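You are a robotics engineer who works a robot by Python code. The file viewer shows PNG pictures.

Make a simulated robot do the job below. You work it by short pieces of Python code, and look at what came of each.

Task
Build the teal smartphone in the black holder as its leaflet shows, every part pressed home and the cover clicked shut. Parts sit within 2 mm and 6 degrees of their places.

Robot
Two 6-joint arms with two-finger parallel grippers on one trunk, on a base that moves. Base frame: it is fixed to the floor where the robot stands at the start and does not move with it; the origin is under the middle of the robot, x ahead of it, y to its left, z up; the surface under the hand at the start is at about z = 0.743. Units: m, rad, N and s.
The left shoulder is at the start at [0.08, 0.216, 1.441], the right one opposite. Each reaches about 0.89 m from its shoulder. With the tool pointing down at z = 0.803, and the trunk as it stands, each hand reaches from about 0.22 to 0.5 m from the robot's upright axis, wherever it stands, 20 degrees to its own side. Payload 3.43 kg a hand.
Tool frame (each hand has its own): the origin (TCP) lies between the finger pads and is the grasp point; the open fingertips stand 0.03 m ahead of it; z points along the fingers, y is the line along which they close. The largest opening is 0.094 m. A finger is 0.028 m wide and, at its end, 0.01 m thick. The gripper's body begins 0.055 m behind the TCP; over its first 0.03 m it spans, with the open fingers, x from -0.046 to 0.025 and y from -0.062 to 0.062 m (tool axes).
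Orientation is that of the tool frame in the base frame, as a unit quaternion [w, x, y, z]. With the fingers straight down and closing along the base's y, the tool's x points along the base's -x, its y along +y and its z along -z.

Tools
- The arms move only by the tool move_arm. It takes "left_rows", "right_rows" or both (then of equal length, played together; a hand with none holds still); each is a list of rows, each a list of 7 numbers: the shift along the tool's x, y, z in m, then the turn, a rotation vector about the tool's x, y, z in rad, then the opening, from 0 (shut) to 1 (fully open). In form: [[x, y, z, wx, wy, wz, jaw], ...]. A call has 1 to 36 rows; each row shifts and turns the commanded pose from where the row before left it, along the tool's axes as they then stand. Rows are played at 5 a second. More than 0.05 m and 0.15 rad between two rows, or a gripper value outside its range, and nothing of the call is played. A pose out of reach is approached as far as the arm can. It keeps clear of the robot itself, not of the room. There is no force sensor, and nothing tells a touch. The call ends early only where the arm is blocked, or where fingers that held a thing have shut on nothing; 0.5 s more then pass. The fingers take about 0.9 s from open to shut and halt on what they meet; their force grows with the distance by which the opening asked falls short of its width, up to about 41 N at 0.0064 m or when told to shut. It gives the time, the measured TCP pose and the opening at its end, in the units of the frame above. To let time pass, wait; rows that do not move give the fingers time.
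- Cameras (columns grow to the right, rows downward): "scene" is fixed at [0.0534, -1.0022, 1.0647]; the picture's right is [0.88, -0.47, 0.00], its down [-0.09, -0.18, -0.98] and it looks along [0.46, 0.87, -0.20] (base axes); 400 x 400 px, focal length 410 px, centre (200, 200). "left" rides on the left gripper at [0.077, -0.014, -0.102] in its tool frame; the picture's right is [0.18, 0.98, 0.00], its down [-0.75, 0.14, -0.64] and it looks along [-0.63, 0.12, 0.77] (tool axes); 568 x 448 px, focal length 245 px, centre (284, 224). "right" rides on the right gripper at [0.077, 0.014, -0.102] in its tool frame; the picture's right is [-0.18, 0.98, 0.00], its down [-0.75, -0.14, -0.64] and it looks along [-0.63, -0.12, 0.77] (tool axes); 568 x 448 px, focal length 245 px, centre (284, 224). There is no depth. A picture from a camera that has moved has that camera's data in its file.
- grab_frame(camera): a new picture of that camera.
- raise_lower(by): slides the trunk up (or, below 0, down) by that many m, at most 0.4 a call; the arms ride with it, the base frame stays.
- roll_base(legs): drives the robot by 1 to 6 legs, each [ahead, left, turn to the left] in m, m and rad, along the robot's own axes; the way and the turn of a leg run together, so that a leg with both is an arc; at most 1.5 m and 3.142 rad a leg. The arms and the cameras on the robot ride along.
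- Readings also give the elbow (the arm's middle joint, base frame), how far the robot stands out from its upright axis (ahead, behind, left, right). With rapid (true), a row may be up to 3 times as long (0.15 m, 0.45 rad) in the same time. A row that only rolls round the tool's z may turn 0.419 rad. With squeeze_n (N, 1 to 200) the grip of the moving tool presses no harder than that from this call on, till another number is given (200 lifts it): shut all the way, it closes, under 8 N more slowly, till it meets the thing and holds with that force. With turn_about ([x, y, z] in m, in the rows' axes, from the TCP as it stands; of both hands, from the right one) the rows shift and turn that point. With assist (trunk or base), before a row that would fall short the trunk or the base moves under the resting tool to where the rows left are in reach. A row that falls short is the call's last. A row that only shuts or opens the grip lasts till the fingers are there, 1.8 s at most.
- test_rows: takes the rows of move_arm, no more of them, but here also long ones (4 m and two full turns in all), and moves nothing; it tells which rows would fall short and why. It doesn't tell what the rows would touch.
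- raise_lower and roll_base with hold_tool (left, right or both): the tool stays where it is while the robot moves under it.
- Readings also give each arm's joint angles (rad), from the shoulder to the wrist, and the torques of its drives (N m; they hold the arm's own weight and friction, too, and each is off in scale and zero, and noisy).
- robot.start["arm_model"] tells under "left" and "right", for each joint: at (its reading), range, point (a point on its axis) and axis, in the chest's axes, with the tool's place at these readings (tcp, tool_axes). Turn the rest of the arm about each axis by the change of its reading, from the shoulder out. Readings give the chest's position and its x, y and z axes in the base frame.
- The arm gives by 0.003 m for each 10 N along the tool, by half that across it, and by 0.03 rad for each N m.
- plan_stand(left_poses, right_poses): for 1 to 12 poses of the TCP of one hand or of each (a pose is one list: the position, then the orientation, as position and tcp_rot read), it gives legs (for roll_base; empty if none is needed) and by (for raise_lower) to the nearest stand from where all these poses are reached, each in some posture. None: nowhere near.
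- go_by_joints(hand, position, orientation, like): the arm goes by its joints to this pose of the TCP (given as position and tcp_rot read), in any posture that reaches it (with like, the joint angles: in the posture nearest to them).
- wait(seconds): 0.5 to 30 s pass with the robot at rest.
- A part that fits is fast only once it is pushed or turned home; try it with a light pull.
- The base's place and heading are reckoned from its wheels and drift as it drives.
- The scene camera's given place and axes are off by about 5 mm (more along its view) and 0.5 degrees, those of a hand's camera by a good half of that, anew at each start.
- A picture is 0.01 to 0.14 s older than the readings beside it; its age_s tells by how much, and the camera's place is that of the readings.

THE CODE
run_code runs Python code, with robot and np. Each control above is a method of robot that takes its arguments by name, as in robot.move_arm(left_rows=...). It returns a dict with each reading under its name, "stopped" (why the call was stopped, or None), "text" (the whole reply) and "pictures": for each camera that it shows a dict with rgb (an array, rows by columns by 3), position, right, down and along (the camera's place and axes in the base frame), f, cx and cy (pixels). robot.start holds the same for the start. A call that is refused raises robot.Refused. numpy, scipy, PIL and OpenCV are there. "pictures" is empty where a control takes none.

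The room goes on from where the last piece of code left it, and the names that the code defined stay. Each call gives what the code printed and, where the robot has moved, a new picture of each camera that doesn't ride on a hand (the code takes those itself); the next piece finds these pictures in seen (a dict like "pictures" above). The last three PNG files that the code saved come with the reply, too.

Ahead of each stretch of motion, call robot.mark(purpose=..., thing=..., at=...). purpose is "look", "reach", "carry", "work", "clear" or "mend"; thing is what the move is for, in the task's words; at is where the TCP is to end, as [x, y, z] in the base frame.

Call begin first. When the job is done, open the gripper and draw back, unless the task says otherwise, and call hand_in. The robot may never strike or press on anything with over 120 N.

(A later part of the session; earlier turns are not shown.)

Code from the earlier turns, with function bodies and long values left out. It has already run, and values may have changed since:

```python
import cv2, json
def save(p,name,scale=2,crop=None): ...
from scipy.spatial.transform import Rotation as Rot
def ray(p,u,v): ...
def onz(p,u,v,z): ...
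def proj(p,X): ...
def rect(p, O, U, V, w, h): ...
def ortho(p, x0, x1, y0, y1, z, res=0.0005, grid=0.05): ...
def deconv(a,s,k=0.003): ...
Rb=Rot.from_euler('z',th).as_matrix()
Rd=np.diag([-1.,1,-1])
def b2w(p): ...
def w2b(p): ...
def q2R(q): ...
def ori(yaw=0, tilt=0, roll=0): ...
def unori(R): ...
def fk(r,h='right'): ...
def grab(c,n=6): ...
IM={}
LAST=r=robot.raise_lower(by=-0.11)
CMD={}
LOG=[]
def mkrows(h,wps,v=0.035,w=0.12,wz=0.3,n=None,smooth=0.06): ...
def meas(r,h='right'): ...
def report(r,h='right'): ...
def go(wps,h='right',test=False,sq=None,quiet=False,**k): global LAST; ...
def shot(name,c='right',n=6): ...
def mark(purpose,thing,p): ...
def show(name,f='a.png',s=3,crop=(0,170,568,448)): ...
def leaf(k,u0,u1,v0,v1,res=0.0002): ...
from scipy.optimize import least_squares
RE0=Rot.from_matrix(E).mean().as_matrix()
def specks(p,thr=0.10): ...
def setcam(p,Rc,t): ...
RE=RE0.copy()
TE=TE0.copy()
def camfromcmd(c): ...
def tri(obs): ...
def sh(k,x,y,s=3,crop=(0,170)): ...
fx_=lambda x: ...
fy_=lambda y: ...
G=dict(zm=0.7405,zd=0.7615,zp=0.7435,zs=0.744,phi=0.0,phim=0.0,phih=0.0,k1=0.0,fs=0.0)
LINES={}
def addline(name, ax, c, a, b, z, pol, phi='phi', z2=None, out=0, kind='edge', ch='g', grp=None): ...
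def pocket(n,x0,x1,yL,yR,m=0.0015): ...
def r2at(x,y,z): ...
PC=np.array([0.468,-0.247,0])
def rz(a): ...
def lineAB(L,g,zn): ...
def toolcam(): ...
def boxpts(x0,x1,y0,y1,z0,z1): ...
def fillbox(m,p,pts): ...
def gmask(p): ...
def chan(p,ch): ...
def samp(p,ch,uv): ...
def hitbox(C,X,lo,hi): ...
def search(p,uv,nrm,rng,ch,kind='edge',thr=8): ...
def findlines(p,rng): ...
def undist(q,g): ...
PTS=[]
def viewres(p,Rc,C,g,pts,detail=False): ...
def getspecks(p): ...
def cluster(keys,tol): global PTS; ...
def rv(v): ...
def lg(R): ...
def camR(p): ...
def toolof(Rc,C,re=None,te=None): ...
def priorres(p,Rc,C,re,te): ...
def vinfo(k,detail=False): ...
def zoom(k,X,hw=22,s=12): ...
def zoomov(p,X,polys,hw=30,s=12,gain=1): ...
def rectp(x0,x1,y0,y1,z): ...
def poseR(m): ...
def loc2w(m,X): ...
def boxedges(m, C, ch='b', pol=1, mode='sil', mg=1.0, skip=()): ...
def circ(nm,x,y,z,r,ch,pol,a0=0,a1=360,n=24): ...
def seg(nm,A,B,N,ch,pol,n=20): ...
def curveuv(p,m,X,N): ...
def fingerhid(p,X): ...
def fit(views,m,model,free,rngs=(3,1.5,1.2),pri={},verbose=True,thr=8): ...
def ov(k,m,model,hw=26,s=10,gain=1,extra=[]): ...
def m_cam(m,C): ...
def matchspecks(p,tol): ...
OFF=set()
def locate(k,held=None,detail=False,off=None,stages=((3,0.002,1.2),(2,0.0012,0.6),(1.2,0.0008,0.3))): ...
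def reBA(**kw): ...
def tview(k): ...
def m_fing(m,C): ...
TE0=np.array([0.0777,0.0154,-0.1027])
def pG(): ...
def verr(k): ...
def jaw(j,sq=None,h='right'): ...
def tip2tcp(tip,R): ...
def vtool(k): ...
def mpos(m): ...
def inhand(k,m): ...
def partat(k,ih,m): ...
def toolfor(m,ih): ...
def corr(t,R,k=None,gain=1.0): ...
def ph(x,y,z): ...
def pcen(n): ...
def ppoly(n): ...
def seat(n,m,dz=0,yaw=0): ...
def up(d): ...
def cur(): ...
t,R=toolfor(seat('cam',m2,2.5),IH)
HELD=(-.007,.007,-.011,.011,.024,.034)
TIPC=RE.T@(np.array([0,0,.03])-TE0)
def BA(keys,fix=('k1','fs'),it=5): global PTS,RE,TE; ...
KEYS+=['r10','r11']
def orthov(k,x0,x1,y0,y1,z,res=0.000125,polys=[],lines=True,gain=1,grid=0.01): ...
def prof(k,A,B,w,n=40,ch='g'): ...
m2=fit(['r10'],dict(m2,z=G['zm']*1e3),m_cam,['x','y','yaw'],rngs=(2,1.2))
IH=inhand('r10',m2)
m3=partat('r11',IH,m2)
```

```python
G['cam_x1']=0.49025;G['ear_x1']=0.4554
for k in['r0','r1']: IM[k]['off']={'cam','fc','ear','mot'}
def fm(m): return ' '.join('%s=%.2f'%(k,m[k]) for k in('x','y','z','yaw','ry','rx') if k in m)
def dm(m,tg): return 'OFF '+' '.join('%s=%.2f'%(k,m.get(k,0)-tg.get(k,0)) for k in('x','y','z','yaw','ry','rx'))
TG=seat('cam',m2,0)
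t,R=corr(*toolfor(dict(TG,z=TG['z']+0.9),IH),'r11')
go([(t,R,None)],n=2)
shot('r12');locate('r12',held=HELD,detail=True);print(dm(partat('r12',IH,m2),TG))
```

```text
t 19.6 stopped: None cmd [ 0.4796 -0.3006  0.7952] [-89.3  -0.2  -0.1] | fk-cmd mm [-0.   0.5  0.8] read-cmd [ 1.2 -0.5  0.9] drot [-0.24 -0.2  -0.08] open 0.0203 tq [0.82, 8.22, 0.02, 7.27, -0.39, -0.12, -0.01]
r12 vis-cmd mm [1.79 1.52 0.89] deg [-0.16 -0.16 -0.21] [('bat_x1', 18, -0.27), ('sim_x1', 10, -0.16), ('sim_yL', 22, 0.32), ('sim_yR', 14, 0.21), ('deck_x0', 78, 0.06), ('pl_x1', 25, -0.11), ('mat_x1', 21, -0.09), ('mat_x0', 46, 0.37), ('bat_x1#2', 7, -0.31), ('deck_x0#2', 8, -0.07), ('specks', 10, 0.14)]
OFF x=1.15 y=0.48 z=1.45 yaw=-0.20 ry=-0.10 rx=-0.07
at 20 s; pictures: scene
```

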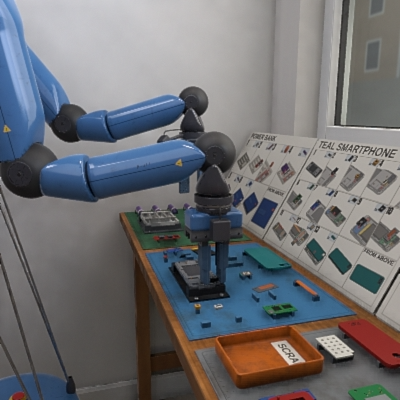

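```python
shot('r12b');locate('r12b',held=HELD,detail=True);print(dm(partat('r12b',IH,m2),TG))
print(np.abs(IM['r12b']['rgb'].astype(int)-IM['r12']['rgb']).mean())
m3=fit(['r12b'],partat('r12b',IH,m2),m_cam,['x','y','yaw'],rngs=(2,1.2)); inhand('r12b',m3)
save(orthov('r12b',0.432,0.502,-0.32,-0.175,G['zd'],0.0001),'a.png',1)
shot('s12','scene');save(np.hstack([zoom(k,[0.48,-0.3,0.765],30,12) for k in['s0','s12']]),'b.png',1)
for l in LOG[-3:]: print(l[2]['right_joint angles'],l[2]['chest position'],l[2]['robot x, y, heading'])
```

```text
r12b vis-cmd mm [-0.44  1.3  -0.17] deg [0.11 0.01 0.11] [('sim_yL', 21, 0.23), ('sim_yR', 11, -0.1), ('deck_x0', 61, 0.1), ('mat_x0', 19, -1.31)]
OFF x=-1.18 y=0.41 z=0.39 yaw=0.12 ry=0.07 rx=0.19
1.1612552921696848
{'x': 478.69, 'y': -299.19, 'z': 762.76, 'yaw': 0.78, 'L': 20.42, 'W': 11.45, 'H': 5.87, 'd': 4.98, 'hl': 7.77, 'r': 3.17, 'ry': 0.07, 'rx': 0.19}
    yL:22:0.83 yR:15:0.31 l1:21:-0.22 l2:24:0.09
inhand mm [-0.01 -0.42 32.29] ypr [90.02 -0.05 -0.09]
[0.539, 0.485, 0.0, 1.049, -0.002, -1.538, -0.106] [-0.0001, -0.0002, 1.3296] [0.0021, 0.0012, 0.001]
[0.487, 0.049, 0.0, 1.738, 0.0, -1.787, 1.279] [-0.0002, -0.0002, 1.3296] [0.0021, 0.0012, 0.001]
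[0.49, 0.049, 0.0, 1.733, 0.0, -1.782, 1.276] [-0.0002, 0.0001, 1.3297] [0.0021, 0.0012, 0.001]
at 20 s; pictures: a.png, b.png
```

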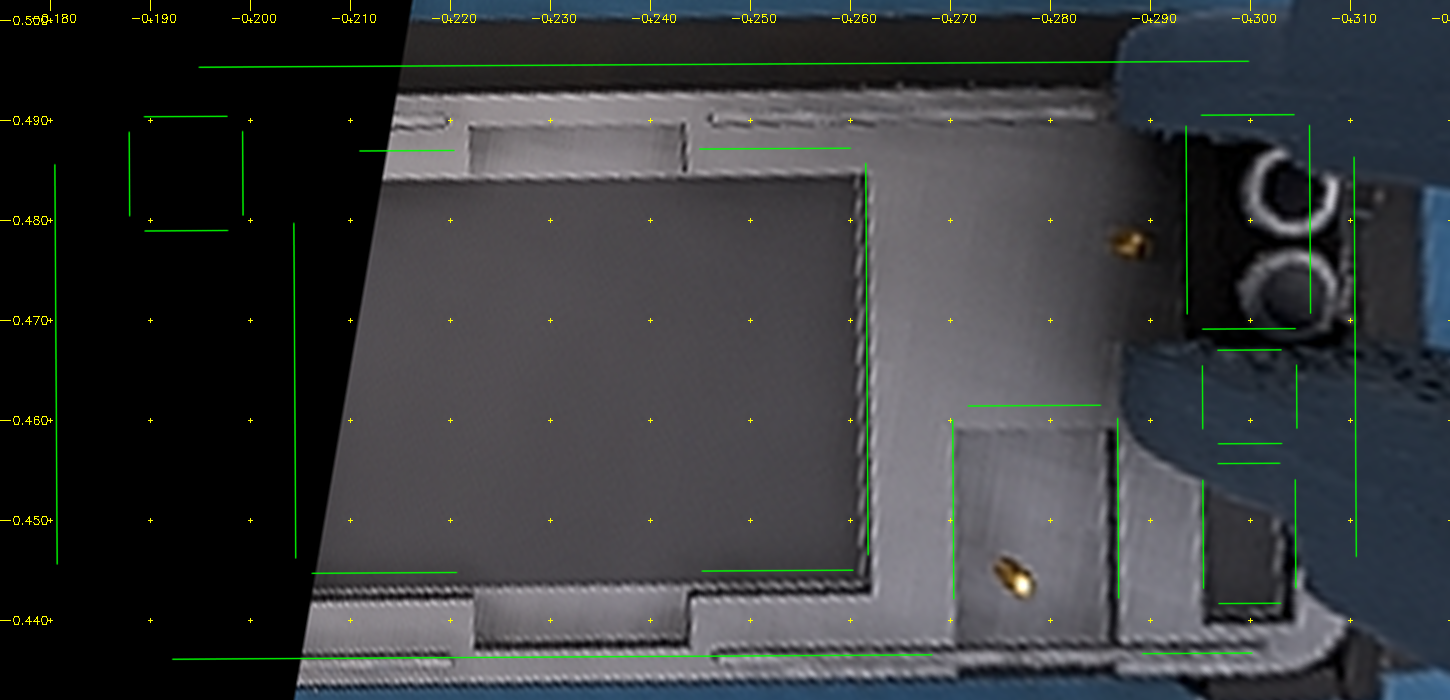

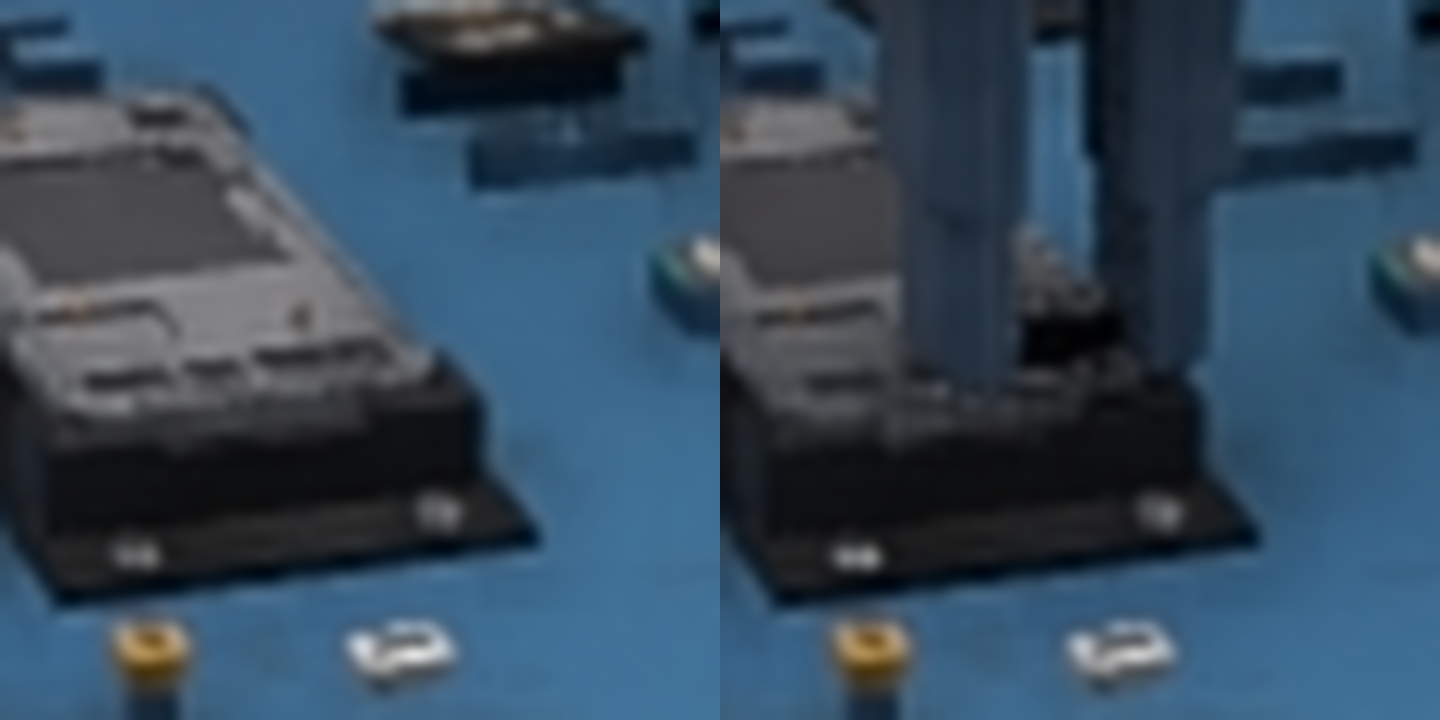

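```python
def locate(k,held=None,detail=False,off=None,pw=0.4):
    p=IM[k]; Rc0,C0=camfromcmd(p['cmd']); setcam(p,Rc0,C0); p['pw']=pw
    if held is not None: p['held']=held
    if off is not None or 'off' not in p: p['off']=set(OFF)|set(off or ())
    getspecks(p); starts=[np.zeros(3)]
    if len(p['sp'])>2:
        D=np.array([ray(p,s[0],s[1])[1] for s in p['sp']]);D=D[:,:2]/D[:,2:];best=(-1,None)
        for dz in np.arange(-0.0015,0.0031,0.0005):
            X=C0[:2]+D*(G['zm']-C0[2]-dz); d=(PTS[None]-X[:,None]).reshape(-1,2); d=d[np.linalg.norm(d,axis=1)<0.004]
            if not len(d): continue
            sc=np.exp(-((d[:,None]-d[None])**2).sum(-1)/(2*0.0003**2)).sum(1)-abs(dz)*200
            if sc.max()>best[0]: best=(sc.max(),np.r_[d[sc.argmax()],dz])
        if best[1] is not None: starts.append(best[1])
    if 'LASTERR' in globals(): starts.append(LASTERR)
    starts.append(meas(p['read'])[0]-p['cmd']['p'])
    res=[]
    for st in starts:
        setcam(p,Rc0,C0+st)
        for rng,tol,rs in((2.2,0.0015,1.0),(1.5,0.001,0.5),(1.2,0.0007,0.3)):
            p['rs']=rs;findlines(p,rng);matchspecks(p,tol);Rc=camR(p);C=p['position']
            def f(x):
                R_=rv(x[:3]*1e-3)@Rc;C_=C+x[3:]*1e-3
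                return np.r_[priorres(p,R_,C_,RE,TE)*[1,1,1,1.5,1.5,1.5],viewres(p,R_,C_,G,PTS)]
            s=least_squares(f,np.zeros(6),method='lm');setcam(p,rv(s.x[:3]*1e-3)@Rc,C+s.x[3:]*1e-3)
        det=viewres(p,camR(p),p['position'],G,PTS,True)
        score=sum((n if nm=='specks' else min(1,n/8)*1.5)*np.exp(-(d/0.3)**2) for nm,n,d in det)
        res.append((score,camR(p),p['position'].copy()))
    sc,Rc,C=max(res,key=lambda a:a[0]); setcam(p,Rc,C);findlines(p,1.2);matchspecks(p,0.0007)
    globals()['LASTERR']=C-C0; t,R=vtool(k)
    print(k,'vis-cmd mm',((t-p['cmd']['p'])*1e3).round(2),'deg',np.degrees(lg(R@p['cmd']['R'].T)).round(2),'scores',[round(float(a[0]),1) for a in res],'tip',((t+R@[0,0,.03])*1e3).round(2))
    if detail: print('   ',' '.join('%s:%d:%.2f'%d for d in viewres(p,Rc,C,G,PTS,True)))
for k in['r11','r12','r12b']: locate(k,detail=True);print(dm(partat(k,IH,m2),TG))
def gam(a,g=0.5): return (255*(a/255.)**g).astype(np.uint8)
save(np.hstack([gam(zoom(tview(k),[0,0,0.03],26,10)) for k in['r10','r11','r12']]),'a.png',1)
```

```text
r11 vis-cmd mm [0.73 1.05 0.4 ] deg [-0.13 -0.03 -0.02] scores [27.0, 27.0, 26.9] tip [ 480.97 -298.07  767.39]
    bat_x1:18:0.00 sim_x1:6:0.05 sim_yL:22:-0.00 sim_yR:13:-0.00 deck_x0:79:0.00 pl_x1:12:-0.35 mat_x1:21:0.00 mat_x0:35:-0.00 bat_x1#2:8:0.05 deck_x0#2:6:0.05 specks:15:0.08
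OFF x=0.68 y=1.51 z=2.73 yaw=-0.07 ry=0.01 rx=-0.09
r12 vis-cmd mm [1.87 1.67 1.11] deg [-0.29 -0.08 -0.23] scores [3.3, 22.6, 22.7, 6.6] tip [ 481.47 -299.02  766.33]
    bat_x1:18:-0.20 sim_x1:10:-0.20 sim_yL:22:0.30 sim_yR:14:0.25 deck_x0:78:0.05 pl_x1:31:-0.10 mat_x1:21:0.00 mat_x0:40:0.10 bat_x1#2:7:-0.10 deck_x0#2:8:-0.20 specks:15:0.14
OFF x=1.18 y=0.56 z=1.67 yaw=-0.21 ry=-0.02 rx=-0.20
r12b vis-cmd mm [1.86 1.67 1.09] deg [-0.28 -0.09 -0.23] scores [3.4, 22.3, 22.3, 6.0] tip [ 481.46 -299.02  766.31]
    bat_x1:18:-0.20 sim_x1:10:-0.20 sim_yL:22:0.30 sim_yR:14:0.25 deck_x0:78:-0.00 pl_x1:29:-0.10 mat_x1:21:0.00 mat_x0:40:0.20 bat_x1#2:7:-0.10 deck_x0#2:8:-0.20 specks:15:0.15
OFF x=1.17 y=0.56 z=1.65 yaw=-0.21 ry=-0.03 rx=-0.19
at 20 s; pictures: a.png
```

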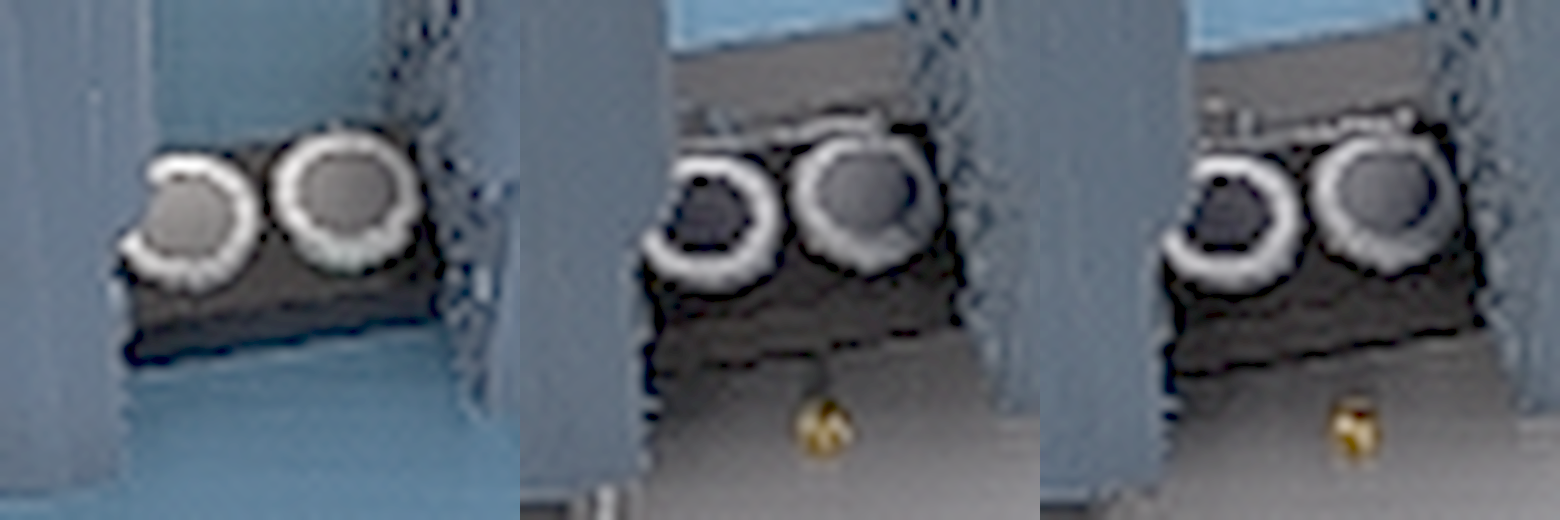

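```python
PH={'bat','cam','fc','ear','mot','sim','deck'}
def phonefit(k,free=(0,1,2)):
    p=IM[k];Rc=camR(p);C=p['position']
    pa=dict(p,lobs=[o for o in p['lobs'] if LINES[o[0]]['grp'] not in PH]);pb=dict(p,lobs=[o for o in p['lobs'] if LINES[o[0]]['grp'] in PH],pidx=[])
    def f(x):
        R_=rv(x[:3]*1e-3)@Rc;C_=C+x[3:6]*1e-3;Q=rz(-x[8]*1e-3)
        return np.r_[priorres(p,R_,C_,RE,TE),viewres(pa,R_,C_,G,PTS),viewres(pb,Q@R_,PC+Q@(C_-PC-[x[6]*1e-3,x[7]*1e-3,0]),G,PTS),x[6:]/[1,1,10]]
    s=least_squares(f,np.zeros(9),method='lm');print(k,'phone shift',s.x[6:].round(2),'+-',np.sqrt(np.diag(np.linalg.inv(s.jac.T@s.jac)))[6:].round(2),s.x[:6].round(2))
for k in['r11','r12','r12b']: phonefit(k)
save(np.hstack([gam(zoom(k,[0.44,-0.298,0.76],32,12)) for k in['r1','r11']]),'a.png',1)
save(np.hstack([gam(zoom(k,[0.49,-0.298,0.76],32,12)) for k in['r1','r3']]),'b.png',1)
save(np.hstack([gam(zoom(k,[0.478,-0.3,0.765],20,18)) for k in['s0','s12']]),'c.png',1)
```

```text
r11 phone shift [ 0.05  0.03 -0.04] +- [0.06 0.09 1.3 ] [-0.57  0.21 -0.14  0.07  0.09 -0.05]
r12 phone shift [-0.16 -0.4  -1.27] +- [0.06 0.09 1.28] [ 1.06  0.07  1.02 -0.09 -0.27  0.15]
r12b phone shift [-0.16 -0.4  -1.28] +- [0.06 0.09 1.28] [ 0.99  0.24  0.96 -0.06 -0.25  0.16]
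at 20 s; pictures: a.png, b.png, c.png
```

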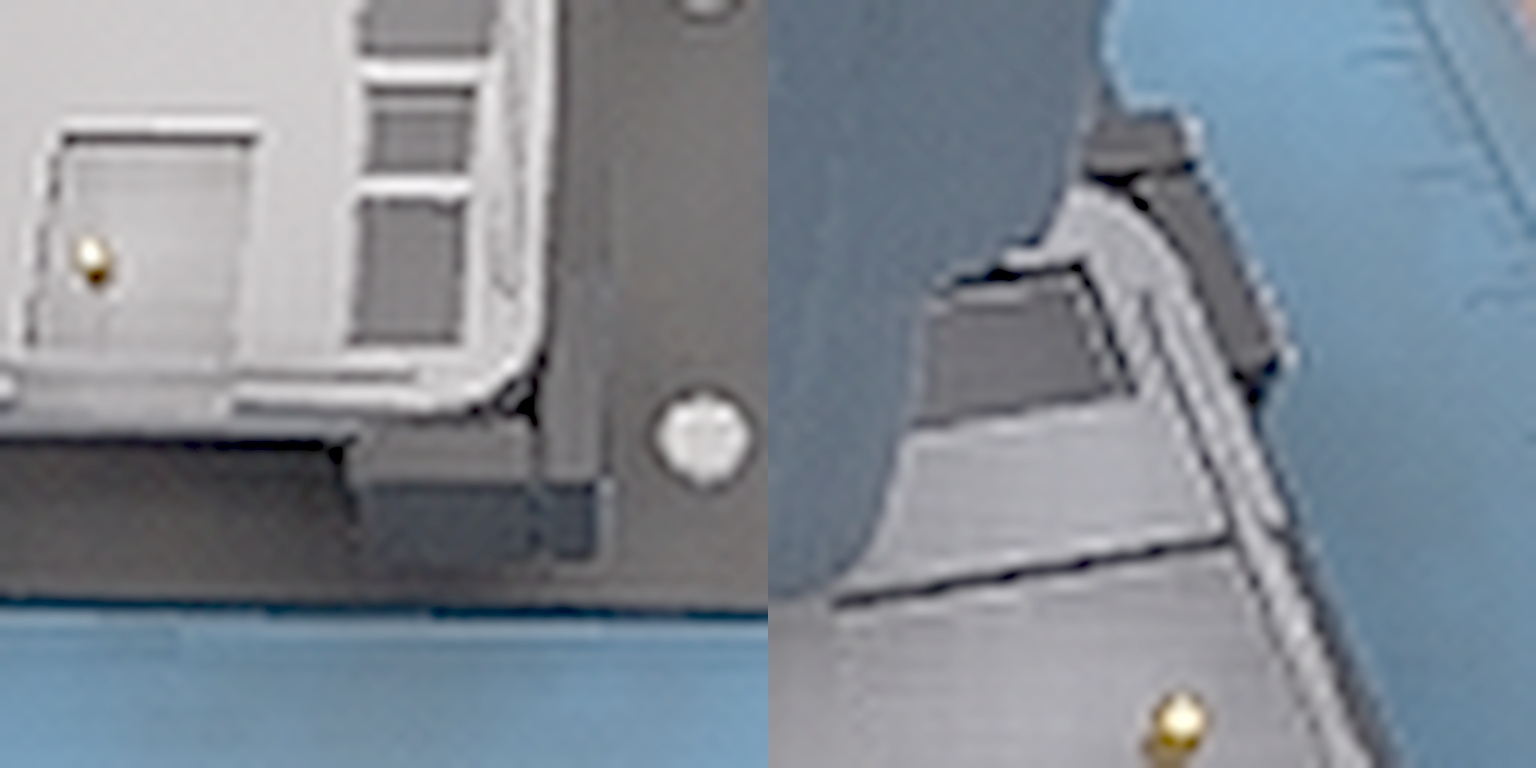

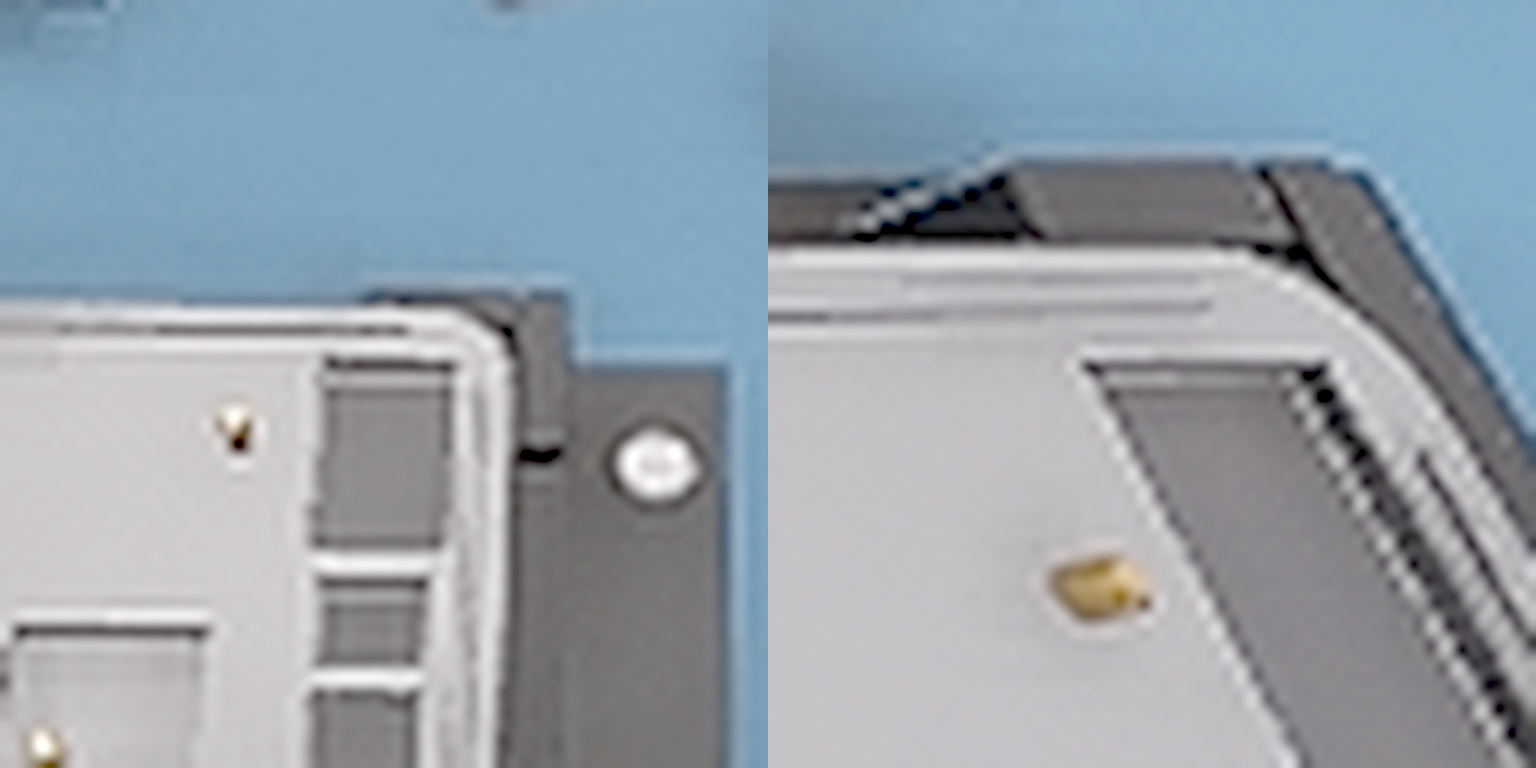

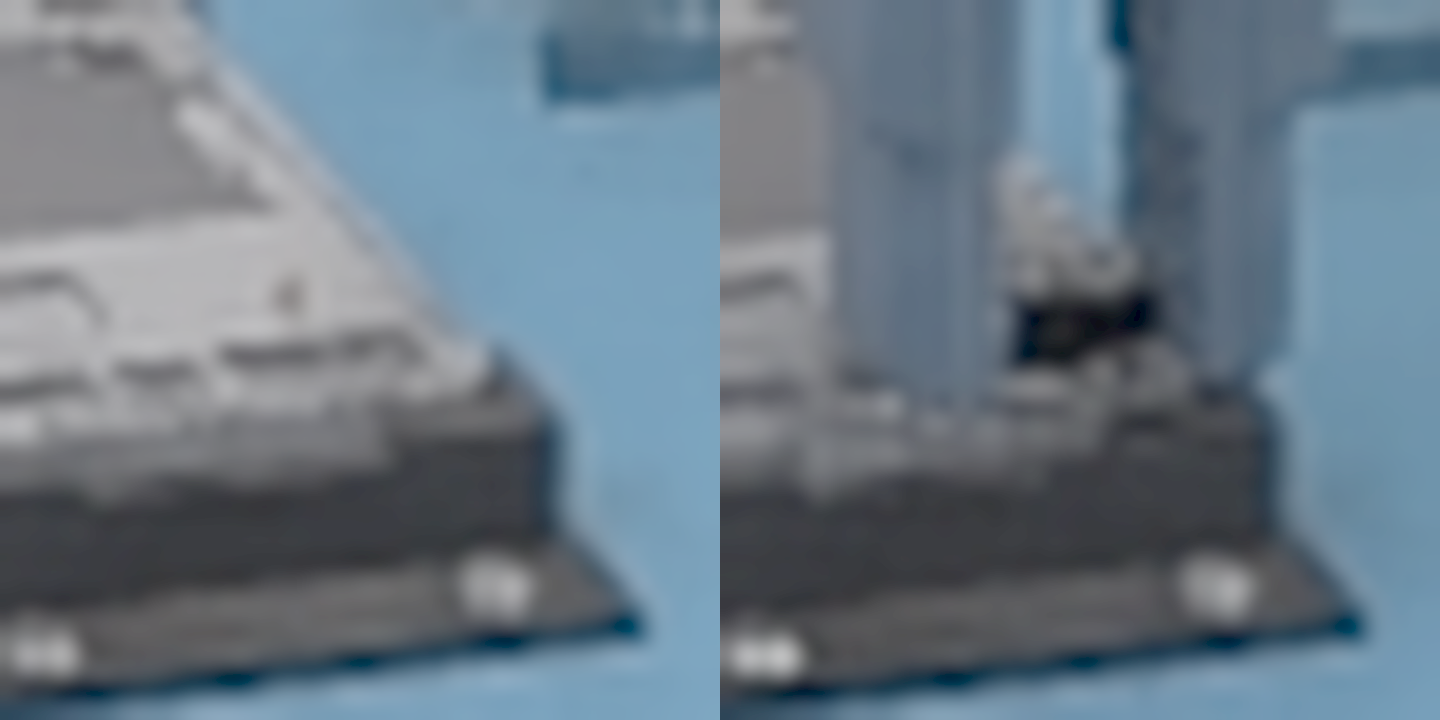

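```python
def m_plate(m,C): return boxedges(m,C,mg=3)
def fitcam(k,items,rngs=(4,2,1.2),pri=(0.3,5)):
    p=IM[k];R0=camR(p);C0=p['position'].copy();x=np.zeros(6)
    for rng in rngs:
        obs=[]
        for A,B,N,ch,pol,kind in items:
            X=np.linspace(np.array(A,float),np.array(B,float),30);uv,n=curveuv(p,dict(x=0,y=0,z=0,yaw=0),X*1e3,np.tile(N,(30,1)))
            q,ok,gm=search(p,uv,n*pol,rng,ch,kind);ok&=(uv.min(1)>3)&(uv[:,0]<p['rgb'].shape[1]-3);obs.append((X[ok],q[ok],n[ok]))
        def f(x):
            setcam(p,rv(np.radians(x[:3]))@R0,C0+x[3:]*1e-3)
            return np.concatenate([((q-proj(p,X))*n).sum(1) for X,q,n in obs]+[x[:3]/pri[0]*0.4,x[3:]/pri[1]*0.4])
        x=least_squares(f,x,loss='soft_l1',f_scale=0.15*rng).x;f(x)
    print(k,x.round(2),[(len(X),round(float(np.median(((q-proj(p,X))*n).sum(1))),2)) for X,q,n in obs if len(X)])
zm,zp,zd=G['zm'],G['zp'],G['zd']
its=[(ph(G['pl_x0']+.003,G['pl_yR'],zm),ph(G['pl_x1']-.003,G['pl_yR'],zm),[0,-1,0],'b',1,'edge'),(ph(G['pl_x0'],G['pl_yR']+.005,zm),ph(G['pl_x0'],G['pl_yL']-.005,zm),[-1,0,0],'b',1,'edge'),
(ph(G['deck_x1'],-.29,zd),ph(G['deck_x1'],-.2,zd),[1,0,0],'rb',-1,'edge'),(ph(0.405,G['mat_yR']-.0075,zm),ph(0.675,G['mat_yR']-.0075,zm),[0,-1,0],'B',-1,'edge'),(ph(0.405,G['mat_yL']+.0075,zm),ph(0.675,G['mat_yL']+.0075,zm),[0,1,0],'B',-1,'edge'),(ph(G['mat_x1']+.0075,-.43,zm),ph(G['mat_x1']+.0075,-.27,zm),[1,0,0],'B',-1,'edge'),(ph(G['mat_x0']-.0075,-.43,zm),ph(G['mat_x0']-.0075,-.07,zm),[-1,0,0],'B',-1,'edge')]
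fitcam('s0',its); SC=(camR(IM['s0']),IM['s0']['position'].copy())
for k in['s3','s12']: setcam(IM[k],*SC)
def fpoly(k,z=0.03):
    t,R=vtool(k);j=IM[k]['read']['right_opening']
    return [(t+rectp(-.014,.014,s*j/2,s*(j/2+.01),z)@R.T,(255,0,0)) for s in(1,-1)]
a=zoomov(IM['s3'],[0.535,-0.16,0.80],fpoly('r3'),24,16,1.4);b=zoomov(IM['s12'],[0.478,-0.3,0.765],fpoly('r12')+[(ppoly('deck'),(0,255,0))],24,16,1.4)
save(np.hstack([a,b]),'a.png',1)
save(zoomov(IM['l3'],[0.54,-0.11,0.785],fpoly('r3')+[(rectp(x-.0005,x+.0005,y-.0005,y+.0005,zm),(0,255,0)) for x,y in PTS]+[(np.array(lineAB(LINES['mat_yL'],G,'zm')),(0,255,0))],70,8,1.4),'b.png',1)
```

```text
s0 [-0.31 -0.12 -0.    5.63  1.37 -0.69] [(30, -0.07), (30, -0.07), (30, -0.28), (26, 0.13), (22, -0.05), (30, 0.06), (29, -0.05)]
at 20 s; pictures: a.png, b.png
```

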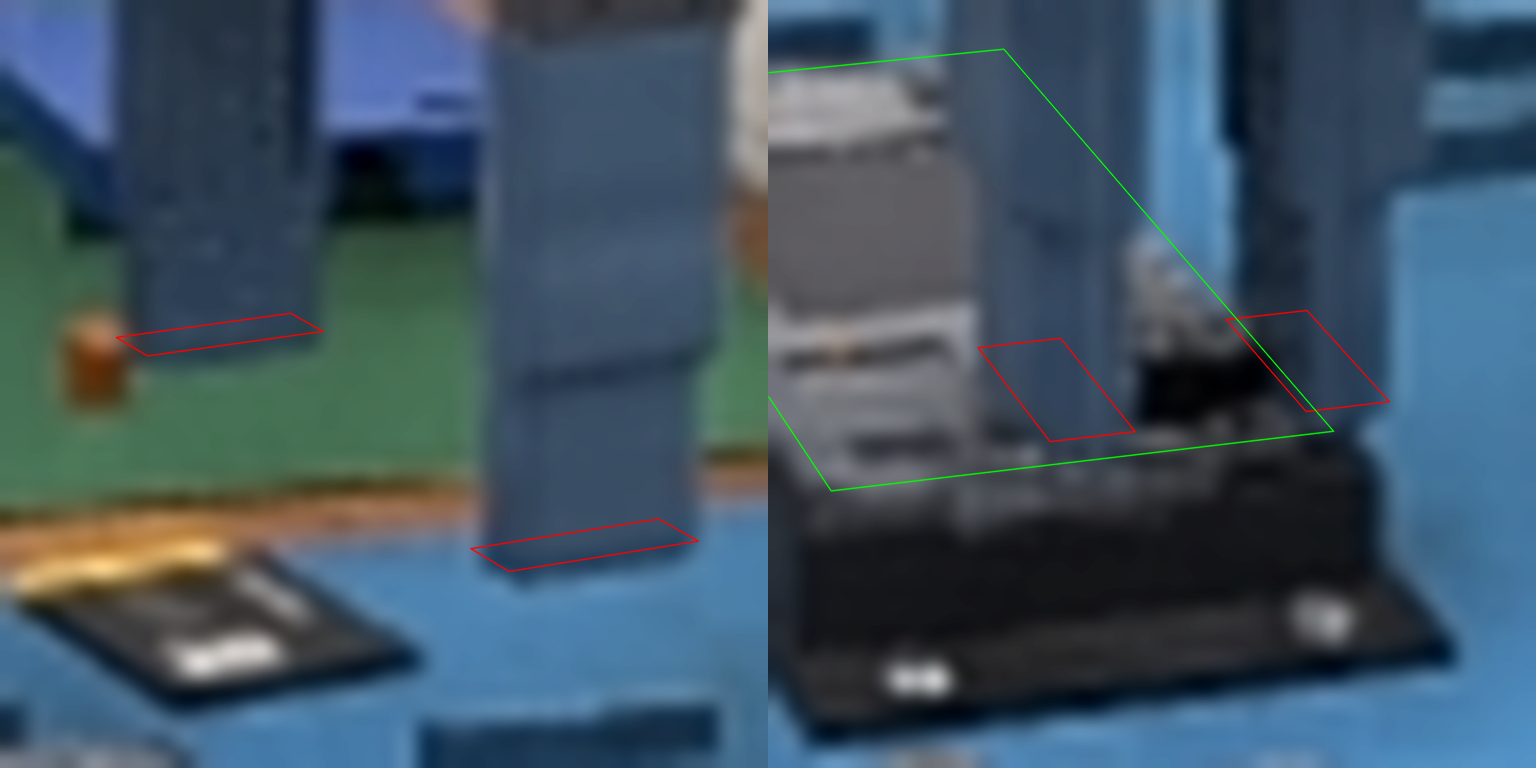

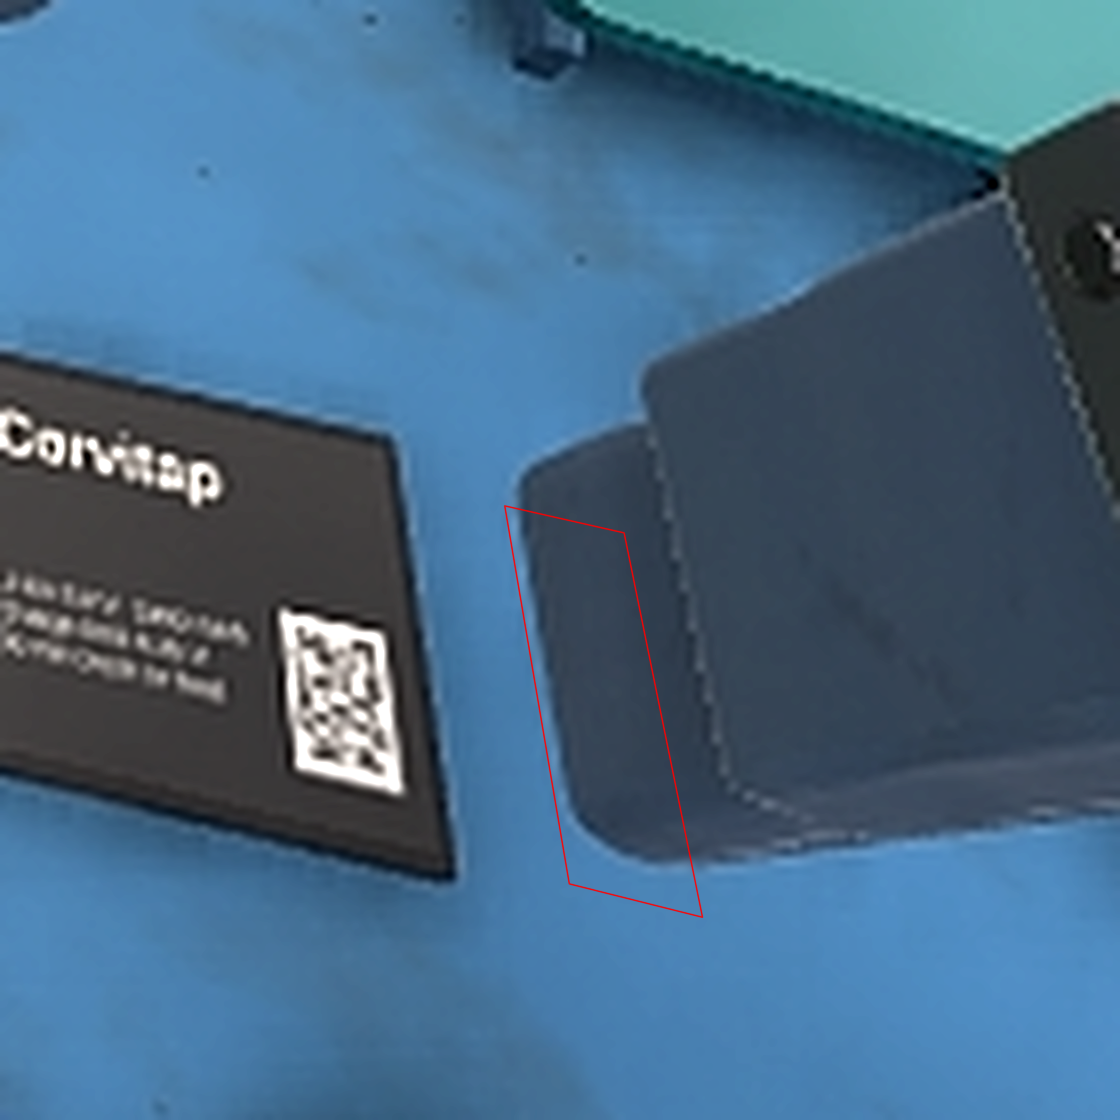

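```python
TIPZ=0.0322
PO=np.zeros(3)
def ph(x,y,z): return PC+rz(G['phi']+PO[2])@(np.array([x,y,z])-PC)+[PO[0],PO[1],0]
def lineAB(L,g,zn):
    A=np.zeros(3);B=np.zeros(3);A[L['ax']]=B[L['ax']]=g[L['c']];A[1-L['ax']]=L['a'];B[1-L['ax']]=L['b'];A[2]=B[2]=g[zn]
    o=PO if L['grp'] in PH else (0,0,0)
    R=rz(g[L['phi']]+o[2]);T=PC+[o[0],o[1],0]; return T+R@(A-PC),T+R@(B-PC)
def locate(k,held=None,detail=False,off=None,pw=0.4,phone=True):
    global PO
    p=IM[k]; Rc0,C0=camfromcmd(p['cmd']); setcam(p,Rc0,C0); p['pw']=pw; PO0=PO.copy()
    if held is not None: p['held']=held
    if off is not None or 'off' not in p: p['off']=set(OFF)|set(off or ())
    if not phone: p['off']=p['off']|PH
    getspecks(p); starts=[np.zeros(3)]
    if len(p['sp'])>2:
        D=np.array([ray(p,s[0],s[1])[1] for s in p['sp']]);D=D[:,:2]/D[:,2:];best=(-1,None)
        for dz in np.arange(-0.0015,0.0081,0.0005):
            X=C0[:2]+D*(G['zm']-C0[2]-dz); d=(PTS[None]-X[:,None]).reshape(-1,2); d=d[np.linalg.norm(d,axis=1)<0.005]
            if not len(d): continue
            sc=np.exp(-((d[:,None]-d[None])**2).sum(-1)/(2*0.0003**2)).sum(1)-abs(dz)*100
            if sc.max()>best[0]: best=(sc.max(),np.r_[d[sc.argmax()],dz])
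        if best[1] is not None: starts.append(best[1])
    starts.append(LASTERR); starts=[(Rc0,C0+s) for s in starts]
    t,R=meas(p['read']);starts.append((R@RE,t+R@TE))
    R=Rb.T@q2R(p['read']['right_tcp_rot']);starts.append((R@RE,(t+w2b(p['read']['right_position'])+up(0.0009))/2+R@TE+[0.0005,0.0005,0]))
    res=[]
    for st in starts:
        setcam(p,*st);PO=PO0.copy()
        for rng,tol,rs in((2.2,0.0015,1.0),(1.5,0.001,0.5),(1.2,0.0007,0.3)):
            p['rs']=rs;findlines(p,rng);matchspecks(p,tol);Rc=camR(p);C=p['position'];P1=PO.copy()
            def f(x):
                global PO
                R_=rv(x[:3]*1e-3)@Rc;C_=C+x[3:6]*1e-3;PO=P1+x[6:]*1e-3
                return np.r_[priorres(p,R_,C_,RE,TE)*[1,1,1,1.5,1.5,1.5],viewres(p,R_,C_,G,PTS),(PO-PO0)/[0.0002,0.0002,0.002]]
            s=least_squares(f,np.zeros(9),method='lm',xtol=1e-3,ftol=1e-4);f(s.x);setcam(p,rv(s.x[:3]*1e-3)@Rc,C+s.x[3:6]*1e-3)
        det=viewres(p,camR(p),p['position'],G,PTS,True)
        score=sum((n if nm=='specks' else min(1,n/8)*1.5)*np.exp(-(d/0.3)**2) for nm,n,d in det)
        res.append((score,camR(p),p['position'].copy(),PO.copy()))
    sc,Rc,C,PO=max(res,key=lambda a:a[0]); setcam(p,Rc,C);findlines(p,1.2);matchspecks(p,0.0007);p['po']=PO.copy()
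    globals()['LASTERR']=C-C0; t,R=vtool(k)
    print(k,'vis-cmd',((t-p['cmd']['p'])*1e3).round(2),'deg',np.degrees(lg(R@p['cmd']['R'].T)).round(2),'sc',[round(float(a[0]),1) for a in res],'tip',((t+R@[0,0,TIPZ])*1e3).round(2),'PO',(PO*1e3).round(2))
    if detail: print('   ',' '.join('%s:%d:%.2f'%d for d in viewres(p,Rc,C,G,PTS,True)))
locate('r12',detail=True);locate('r12b')
TG=seat('cam',m2,0)
t,R=corr(*toolfor(dict(TG,z=TG['z']+2.4),IH),'r11'); t=t+[-0.0003,-0.0002,0]
go([(t,None,None)],n=2)
shot('r13');locate('r13',held=HELD,detail=True);TG=seat('cam',m2,0);print(dm(partat('r13',IH,m2),TG))
```

```text
r12 vis-cmd [1.84 1.51 1.14] deg [-0.22 -0.09 -0.18] sc [3.9, 27.2, 27.2, 5.4, 27.2] tip [ 481.44 -299.15  764.17] PO [-0.15 -0.33 -0.33]
    bat_x1:18:-0.10 sim_x1:10:0.00 sim_yL:22:0.05 sim_yR:14:-0.00 deck_x0:78:0.10 pl_x1:27:-0.20 mat_x1:21:0.00 mat_x0:33:0.00 bat_x1#2:7:-0.10 deck_x0#2:8:-0.05 specks:15:0.10
r12b vis-cmd [1.84 1.46 1.15] deg [-0.2  -0.09 -0.16] sc [8.7, 27.3, 27.3, 5.8, 27.3] tip [ 481.44 -299.18  764.17] PO [-0.17 -0.39 -0.37]
t 20.5 stopped: None cmd [ 0.4791 -0.3013  0.7967] [-89.3  -0.2  -0.1] | fk-cmd mm [-0.7  0.8 -0.2] read-cmd [ 0.5  0.1 -0.7] drot [-0.26 -0.04 -0.24] open 0.0203 tq [0.19, 11.06, 0.05, 8.06, 0.0, 0.12, -0.02]
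r13 vis-cmd [1.   1.27 0.25] deg [-0.18  0.01 -0.19] sc [27.9, 27.6, 27.6, 18.2, 27.6] tip [ 480.03 -300.01  764.72] PO [-0.34 -0.43  0.07]
    bat_x1:18:-0.10 sim_x1:9:-0.00 sim_yL:22:0.05 sim_yR:12:-0.05 deck_x0:77:0.10 deck_x1:74:0.00 mat_x1:20:-0.10 mat_x0:33:-0.00 bat_x1#2:6:-0.05 deck_x0#2:8:-0.00 specks:16:0.12
OFF x=0.08 y=0.00 z=2.25 yaw=-0.18 ry=0.07 rx=-0.09
at 20 s; pictures: scene
```

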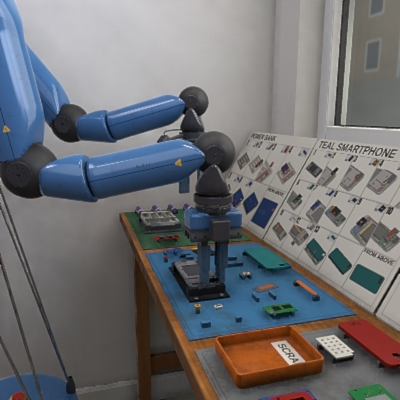

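```python
jaw(0.0245); shot('r14');locate('r14',held=HELD);TG=seat('cam',m2,0)
def m_caml(m,C): return circ('l1',m['d'],0,m['hl'],m['r'],'r',1)+circ('l2',-m['d'],0,m['hl'],m['r'],'r',1)
m4=fit(['r14'],dict(TG,z=TG['z']-2.3),m_caml,['x','z','yaw']);print(dm(m4,TG))
save(gam(ov('r14',m4,m_cam,hw=36,s=14,extra=[(ppoly('cam'),(0,255,0))]),0.6),'a.png',1)
```

```text
t 21.9 stopped: None cmd [ 0.4791 -0.3013  0.7967] [-89.3  -0.2  -0.1] | fk-cmd mm [0.7 0.3 0.1] read-cmd [ 1.4  0.5 -1.4] drot [-0.26 -0.04 -0.08] open 0.0251 tq [0.07, 10.42, 0.12, 8.46, 0.02, 0.02, 0.01]
r14 vis-cmd [ 1.95  1.06 -0.17] deg [-0.18  0.07 -0.14] sc [6.7, 27.0, 27.2, 27.1, 27.2] tip [ 480.93 -300.22  764.3 ] PO [-0.32 -0.46 -0.27]
{'x': 479.13, 'y': -300.25, 'z': 760.27, 'yaw': 0.28, 'L': 20.42, 'W': 11.45, 'H': 5.87, 'd': 4.98, 'hl': 7.77, 'r': 3.17, 'rx': 0.0, 'ry': 0.0}
    l1:24:-0.19 l2:24:0.00
OFF x=-0.38 y=0.00 z=-2.11 yaw=-0.05 ry=0.00 rx=0.00
at 22 s; pictures: scene, a.png
```

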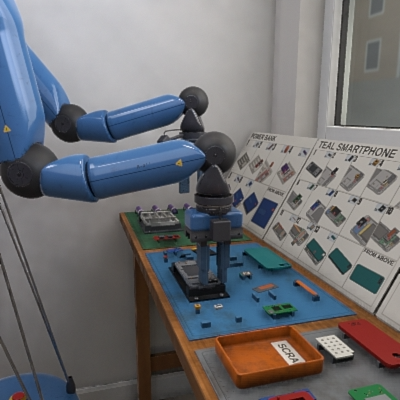

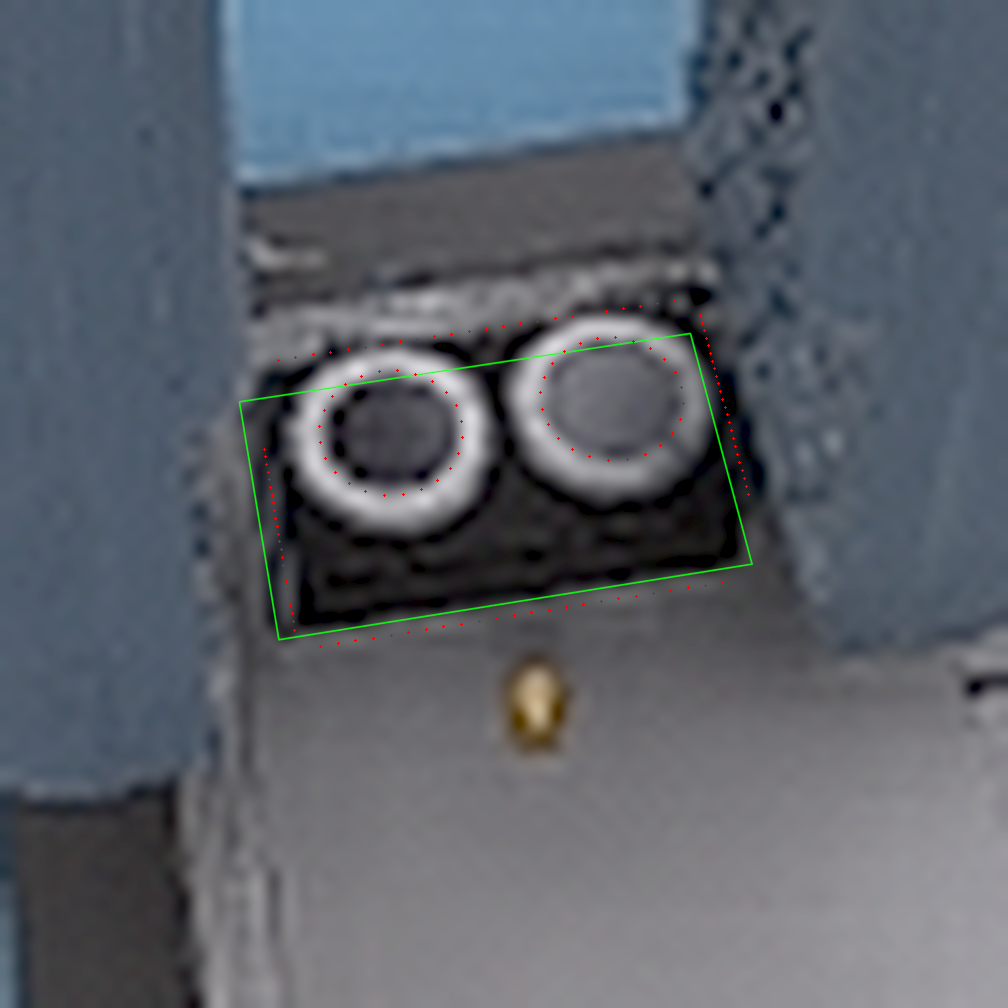

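```python
def jac(r,h='right',L=TIPZ):
    m=robot.start['arm_model'][h]; q=np.array(r[h+'_joint angles'])-np.array(m['at'])
    R=np.eye(3);t=np.zeros(3);ax=[];pt=[];Ts=[]
    for i in range(7):
        a=np.array(m['axis'][i]);c=np.array(m['point'][i]);ax.append(R@a);pt.append(R@c+t)
        Q=rv(a*q[i]); t=t+R@(c-Q@c);R=R@Q;Ts.append((R,t))
    tip=R@(np.array(m['tcp'])+L*np.array(m['tool_axes'][2]))+t
    return np.array([np.cross(a,tip-c) for a,c in zip(ax,pt)]),np.array(ax),np.array(pt),Ts
def force(r,r0):
    J=jac(r)[0];d=np.array(r['right_joint torques'])-np.array(r0['right_joint torques']);w=1/np.array([.3,.45,1,.3,.1,.1,.1])
    return w2b(-np.linalg.lstsq(J*w[:,None],d*w,rcond=None)[0]).round(1)
def seq(parts,h='right',sq=None,quiet=False):
    # several stretches played as one call; a part is (waypoints, options) or a number of hold rows
    global LAST
    rows=[];c0=CMD[h]
    for pt in parts:
        if isinstance(pt,int): rows+=[[0.]*6+[float(np.clip(CMD[h]['j']/0.094,0,1))]]*pt; continue
        rr,CMD[h]=mkrows(h,pt[0],**pt[1]);rows+=rr
    kw={} if sq is None else {'squeeze_n':sq}
    for i in range(0,len(rows),36):
        try: r=robot.move_arm(**{h+'_rows':rows[i:i+36]},**kw)
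        except robot.Refused:
            if i==0: CMD[h]=c0
            raise
        if r['stopped']: break
    LAST=r; LOG.append((h,CMD[h],{k:v for k,v in r.items() if k!='pictures'}))
    if not quiet: report(r,h)
    if r['stopped']: print(r['text']); raise RuntimeError('stopped')
    return r
def tcpat(tip,R=None,e=(0,0,0)):
    R=CMD['right']['R'] if R is None else R
    return np.asarray(tip,float)*1e-3-R@[0,0,TIPZ]-np.array(e)
E0=np.array([0.0015,0.001,0]);c=np.array([479.3,-304.5,768.0])
mark('work','twin camera',tcpat(c,e=E0))
ra=seq([([(tcpat([479.3,-301,771.5],e=E0),None,None)],dict(n=2)),([(tcpat(c+[0,0,3.5],e=E0),None,0)],dict(n=1)),3,([(tcpat(c+[0,0,-0.8],e=E0),None,0)],dict(n=2)),1])
rfree=IM['r14']['read'];print(force(ra,rfree));shot('r15');locate('r15',held=HELD,off={'cam'})
rb=seq([([(tcpat(c+[0,0,-5.5],e=E0),None,0)],dict(n=3)),1])
print(force(rb,rfree));shot('r16');locate('r16',held=HELD,off={'cam'})
save(np.hstack([gam(zoom(tview(k),[0,0,0.03],38,10),0.7) for k in['r15','r16']]),'a.png',1)
```

```text
t 23.8 stopped: None cmd [ 0.4779 -0.3056  0.7994] [-89.3  -0.2  -0.1] | fk-cmd mm [ 0.3 -0.3  0.6] read-cmd [1.6 0.6 0.3] drot [-0.26 -0.04  0.33] open 0.0 tq [0.08, 9.88, 0.11, 7.64, 0.06, 0.1, 0.01]
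[-0.4 -0.   2.5]
r15 vis-cmd [1.93 0.64 0.72] deg [-0.13  0.02  0.2 ] sc [20.8, 29.2, 29.2, 10.9, 29.3] tip [ 479.72 -304.93  767.92] PO [-0.4  -0.39 -0.18]
t 24.7 stopped: None cmd [ 0.4779 -0.3056  0.7947] [-89.3  -0.2  -0.1] | fk-cmd mm [ 1.3 -1.   4.4] read-cmd [1.4 0.7 4.9] drot [-0.17 -0.11  0.33] open 0.0 tq [-0.04, 6.98, 0.1, 3.78, 0.22, 0.45, -0.01]
[-2.2 -0.1 14.6]
r16 vis-cmd [1.87 0.62 5.3 ] deg [-0.15 -0.15  0.21] sc [21.5, 26.7, 7.6, 26.7, 26.5] tip [ 479.76 -304.96  767.8 ] PO [-0.38 -0.39 -0.06]
at 25 s; pictures: scene, a.png
```

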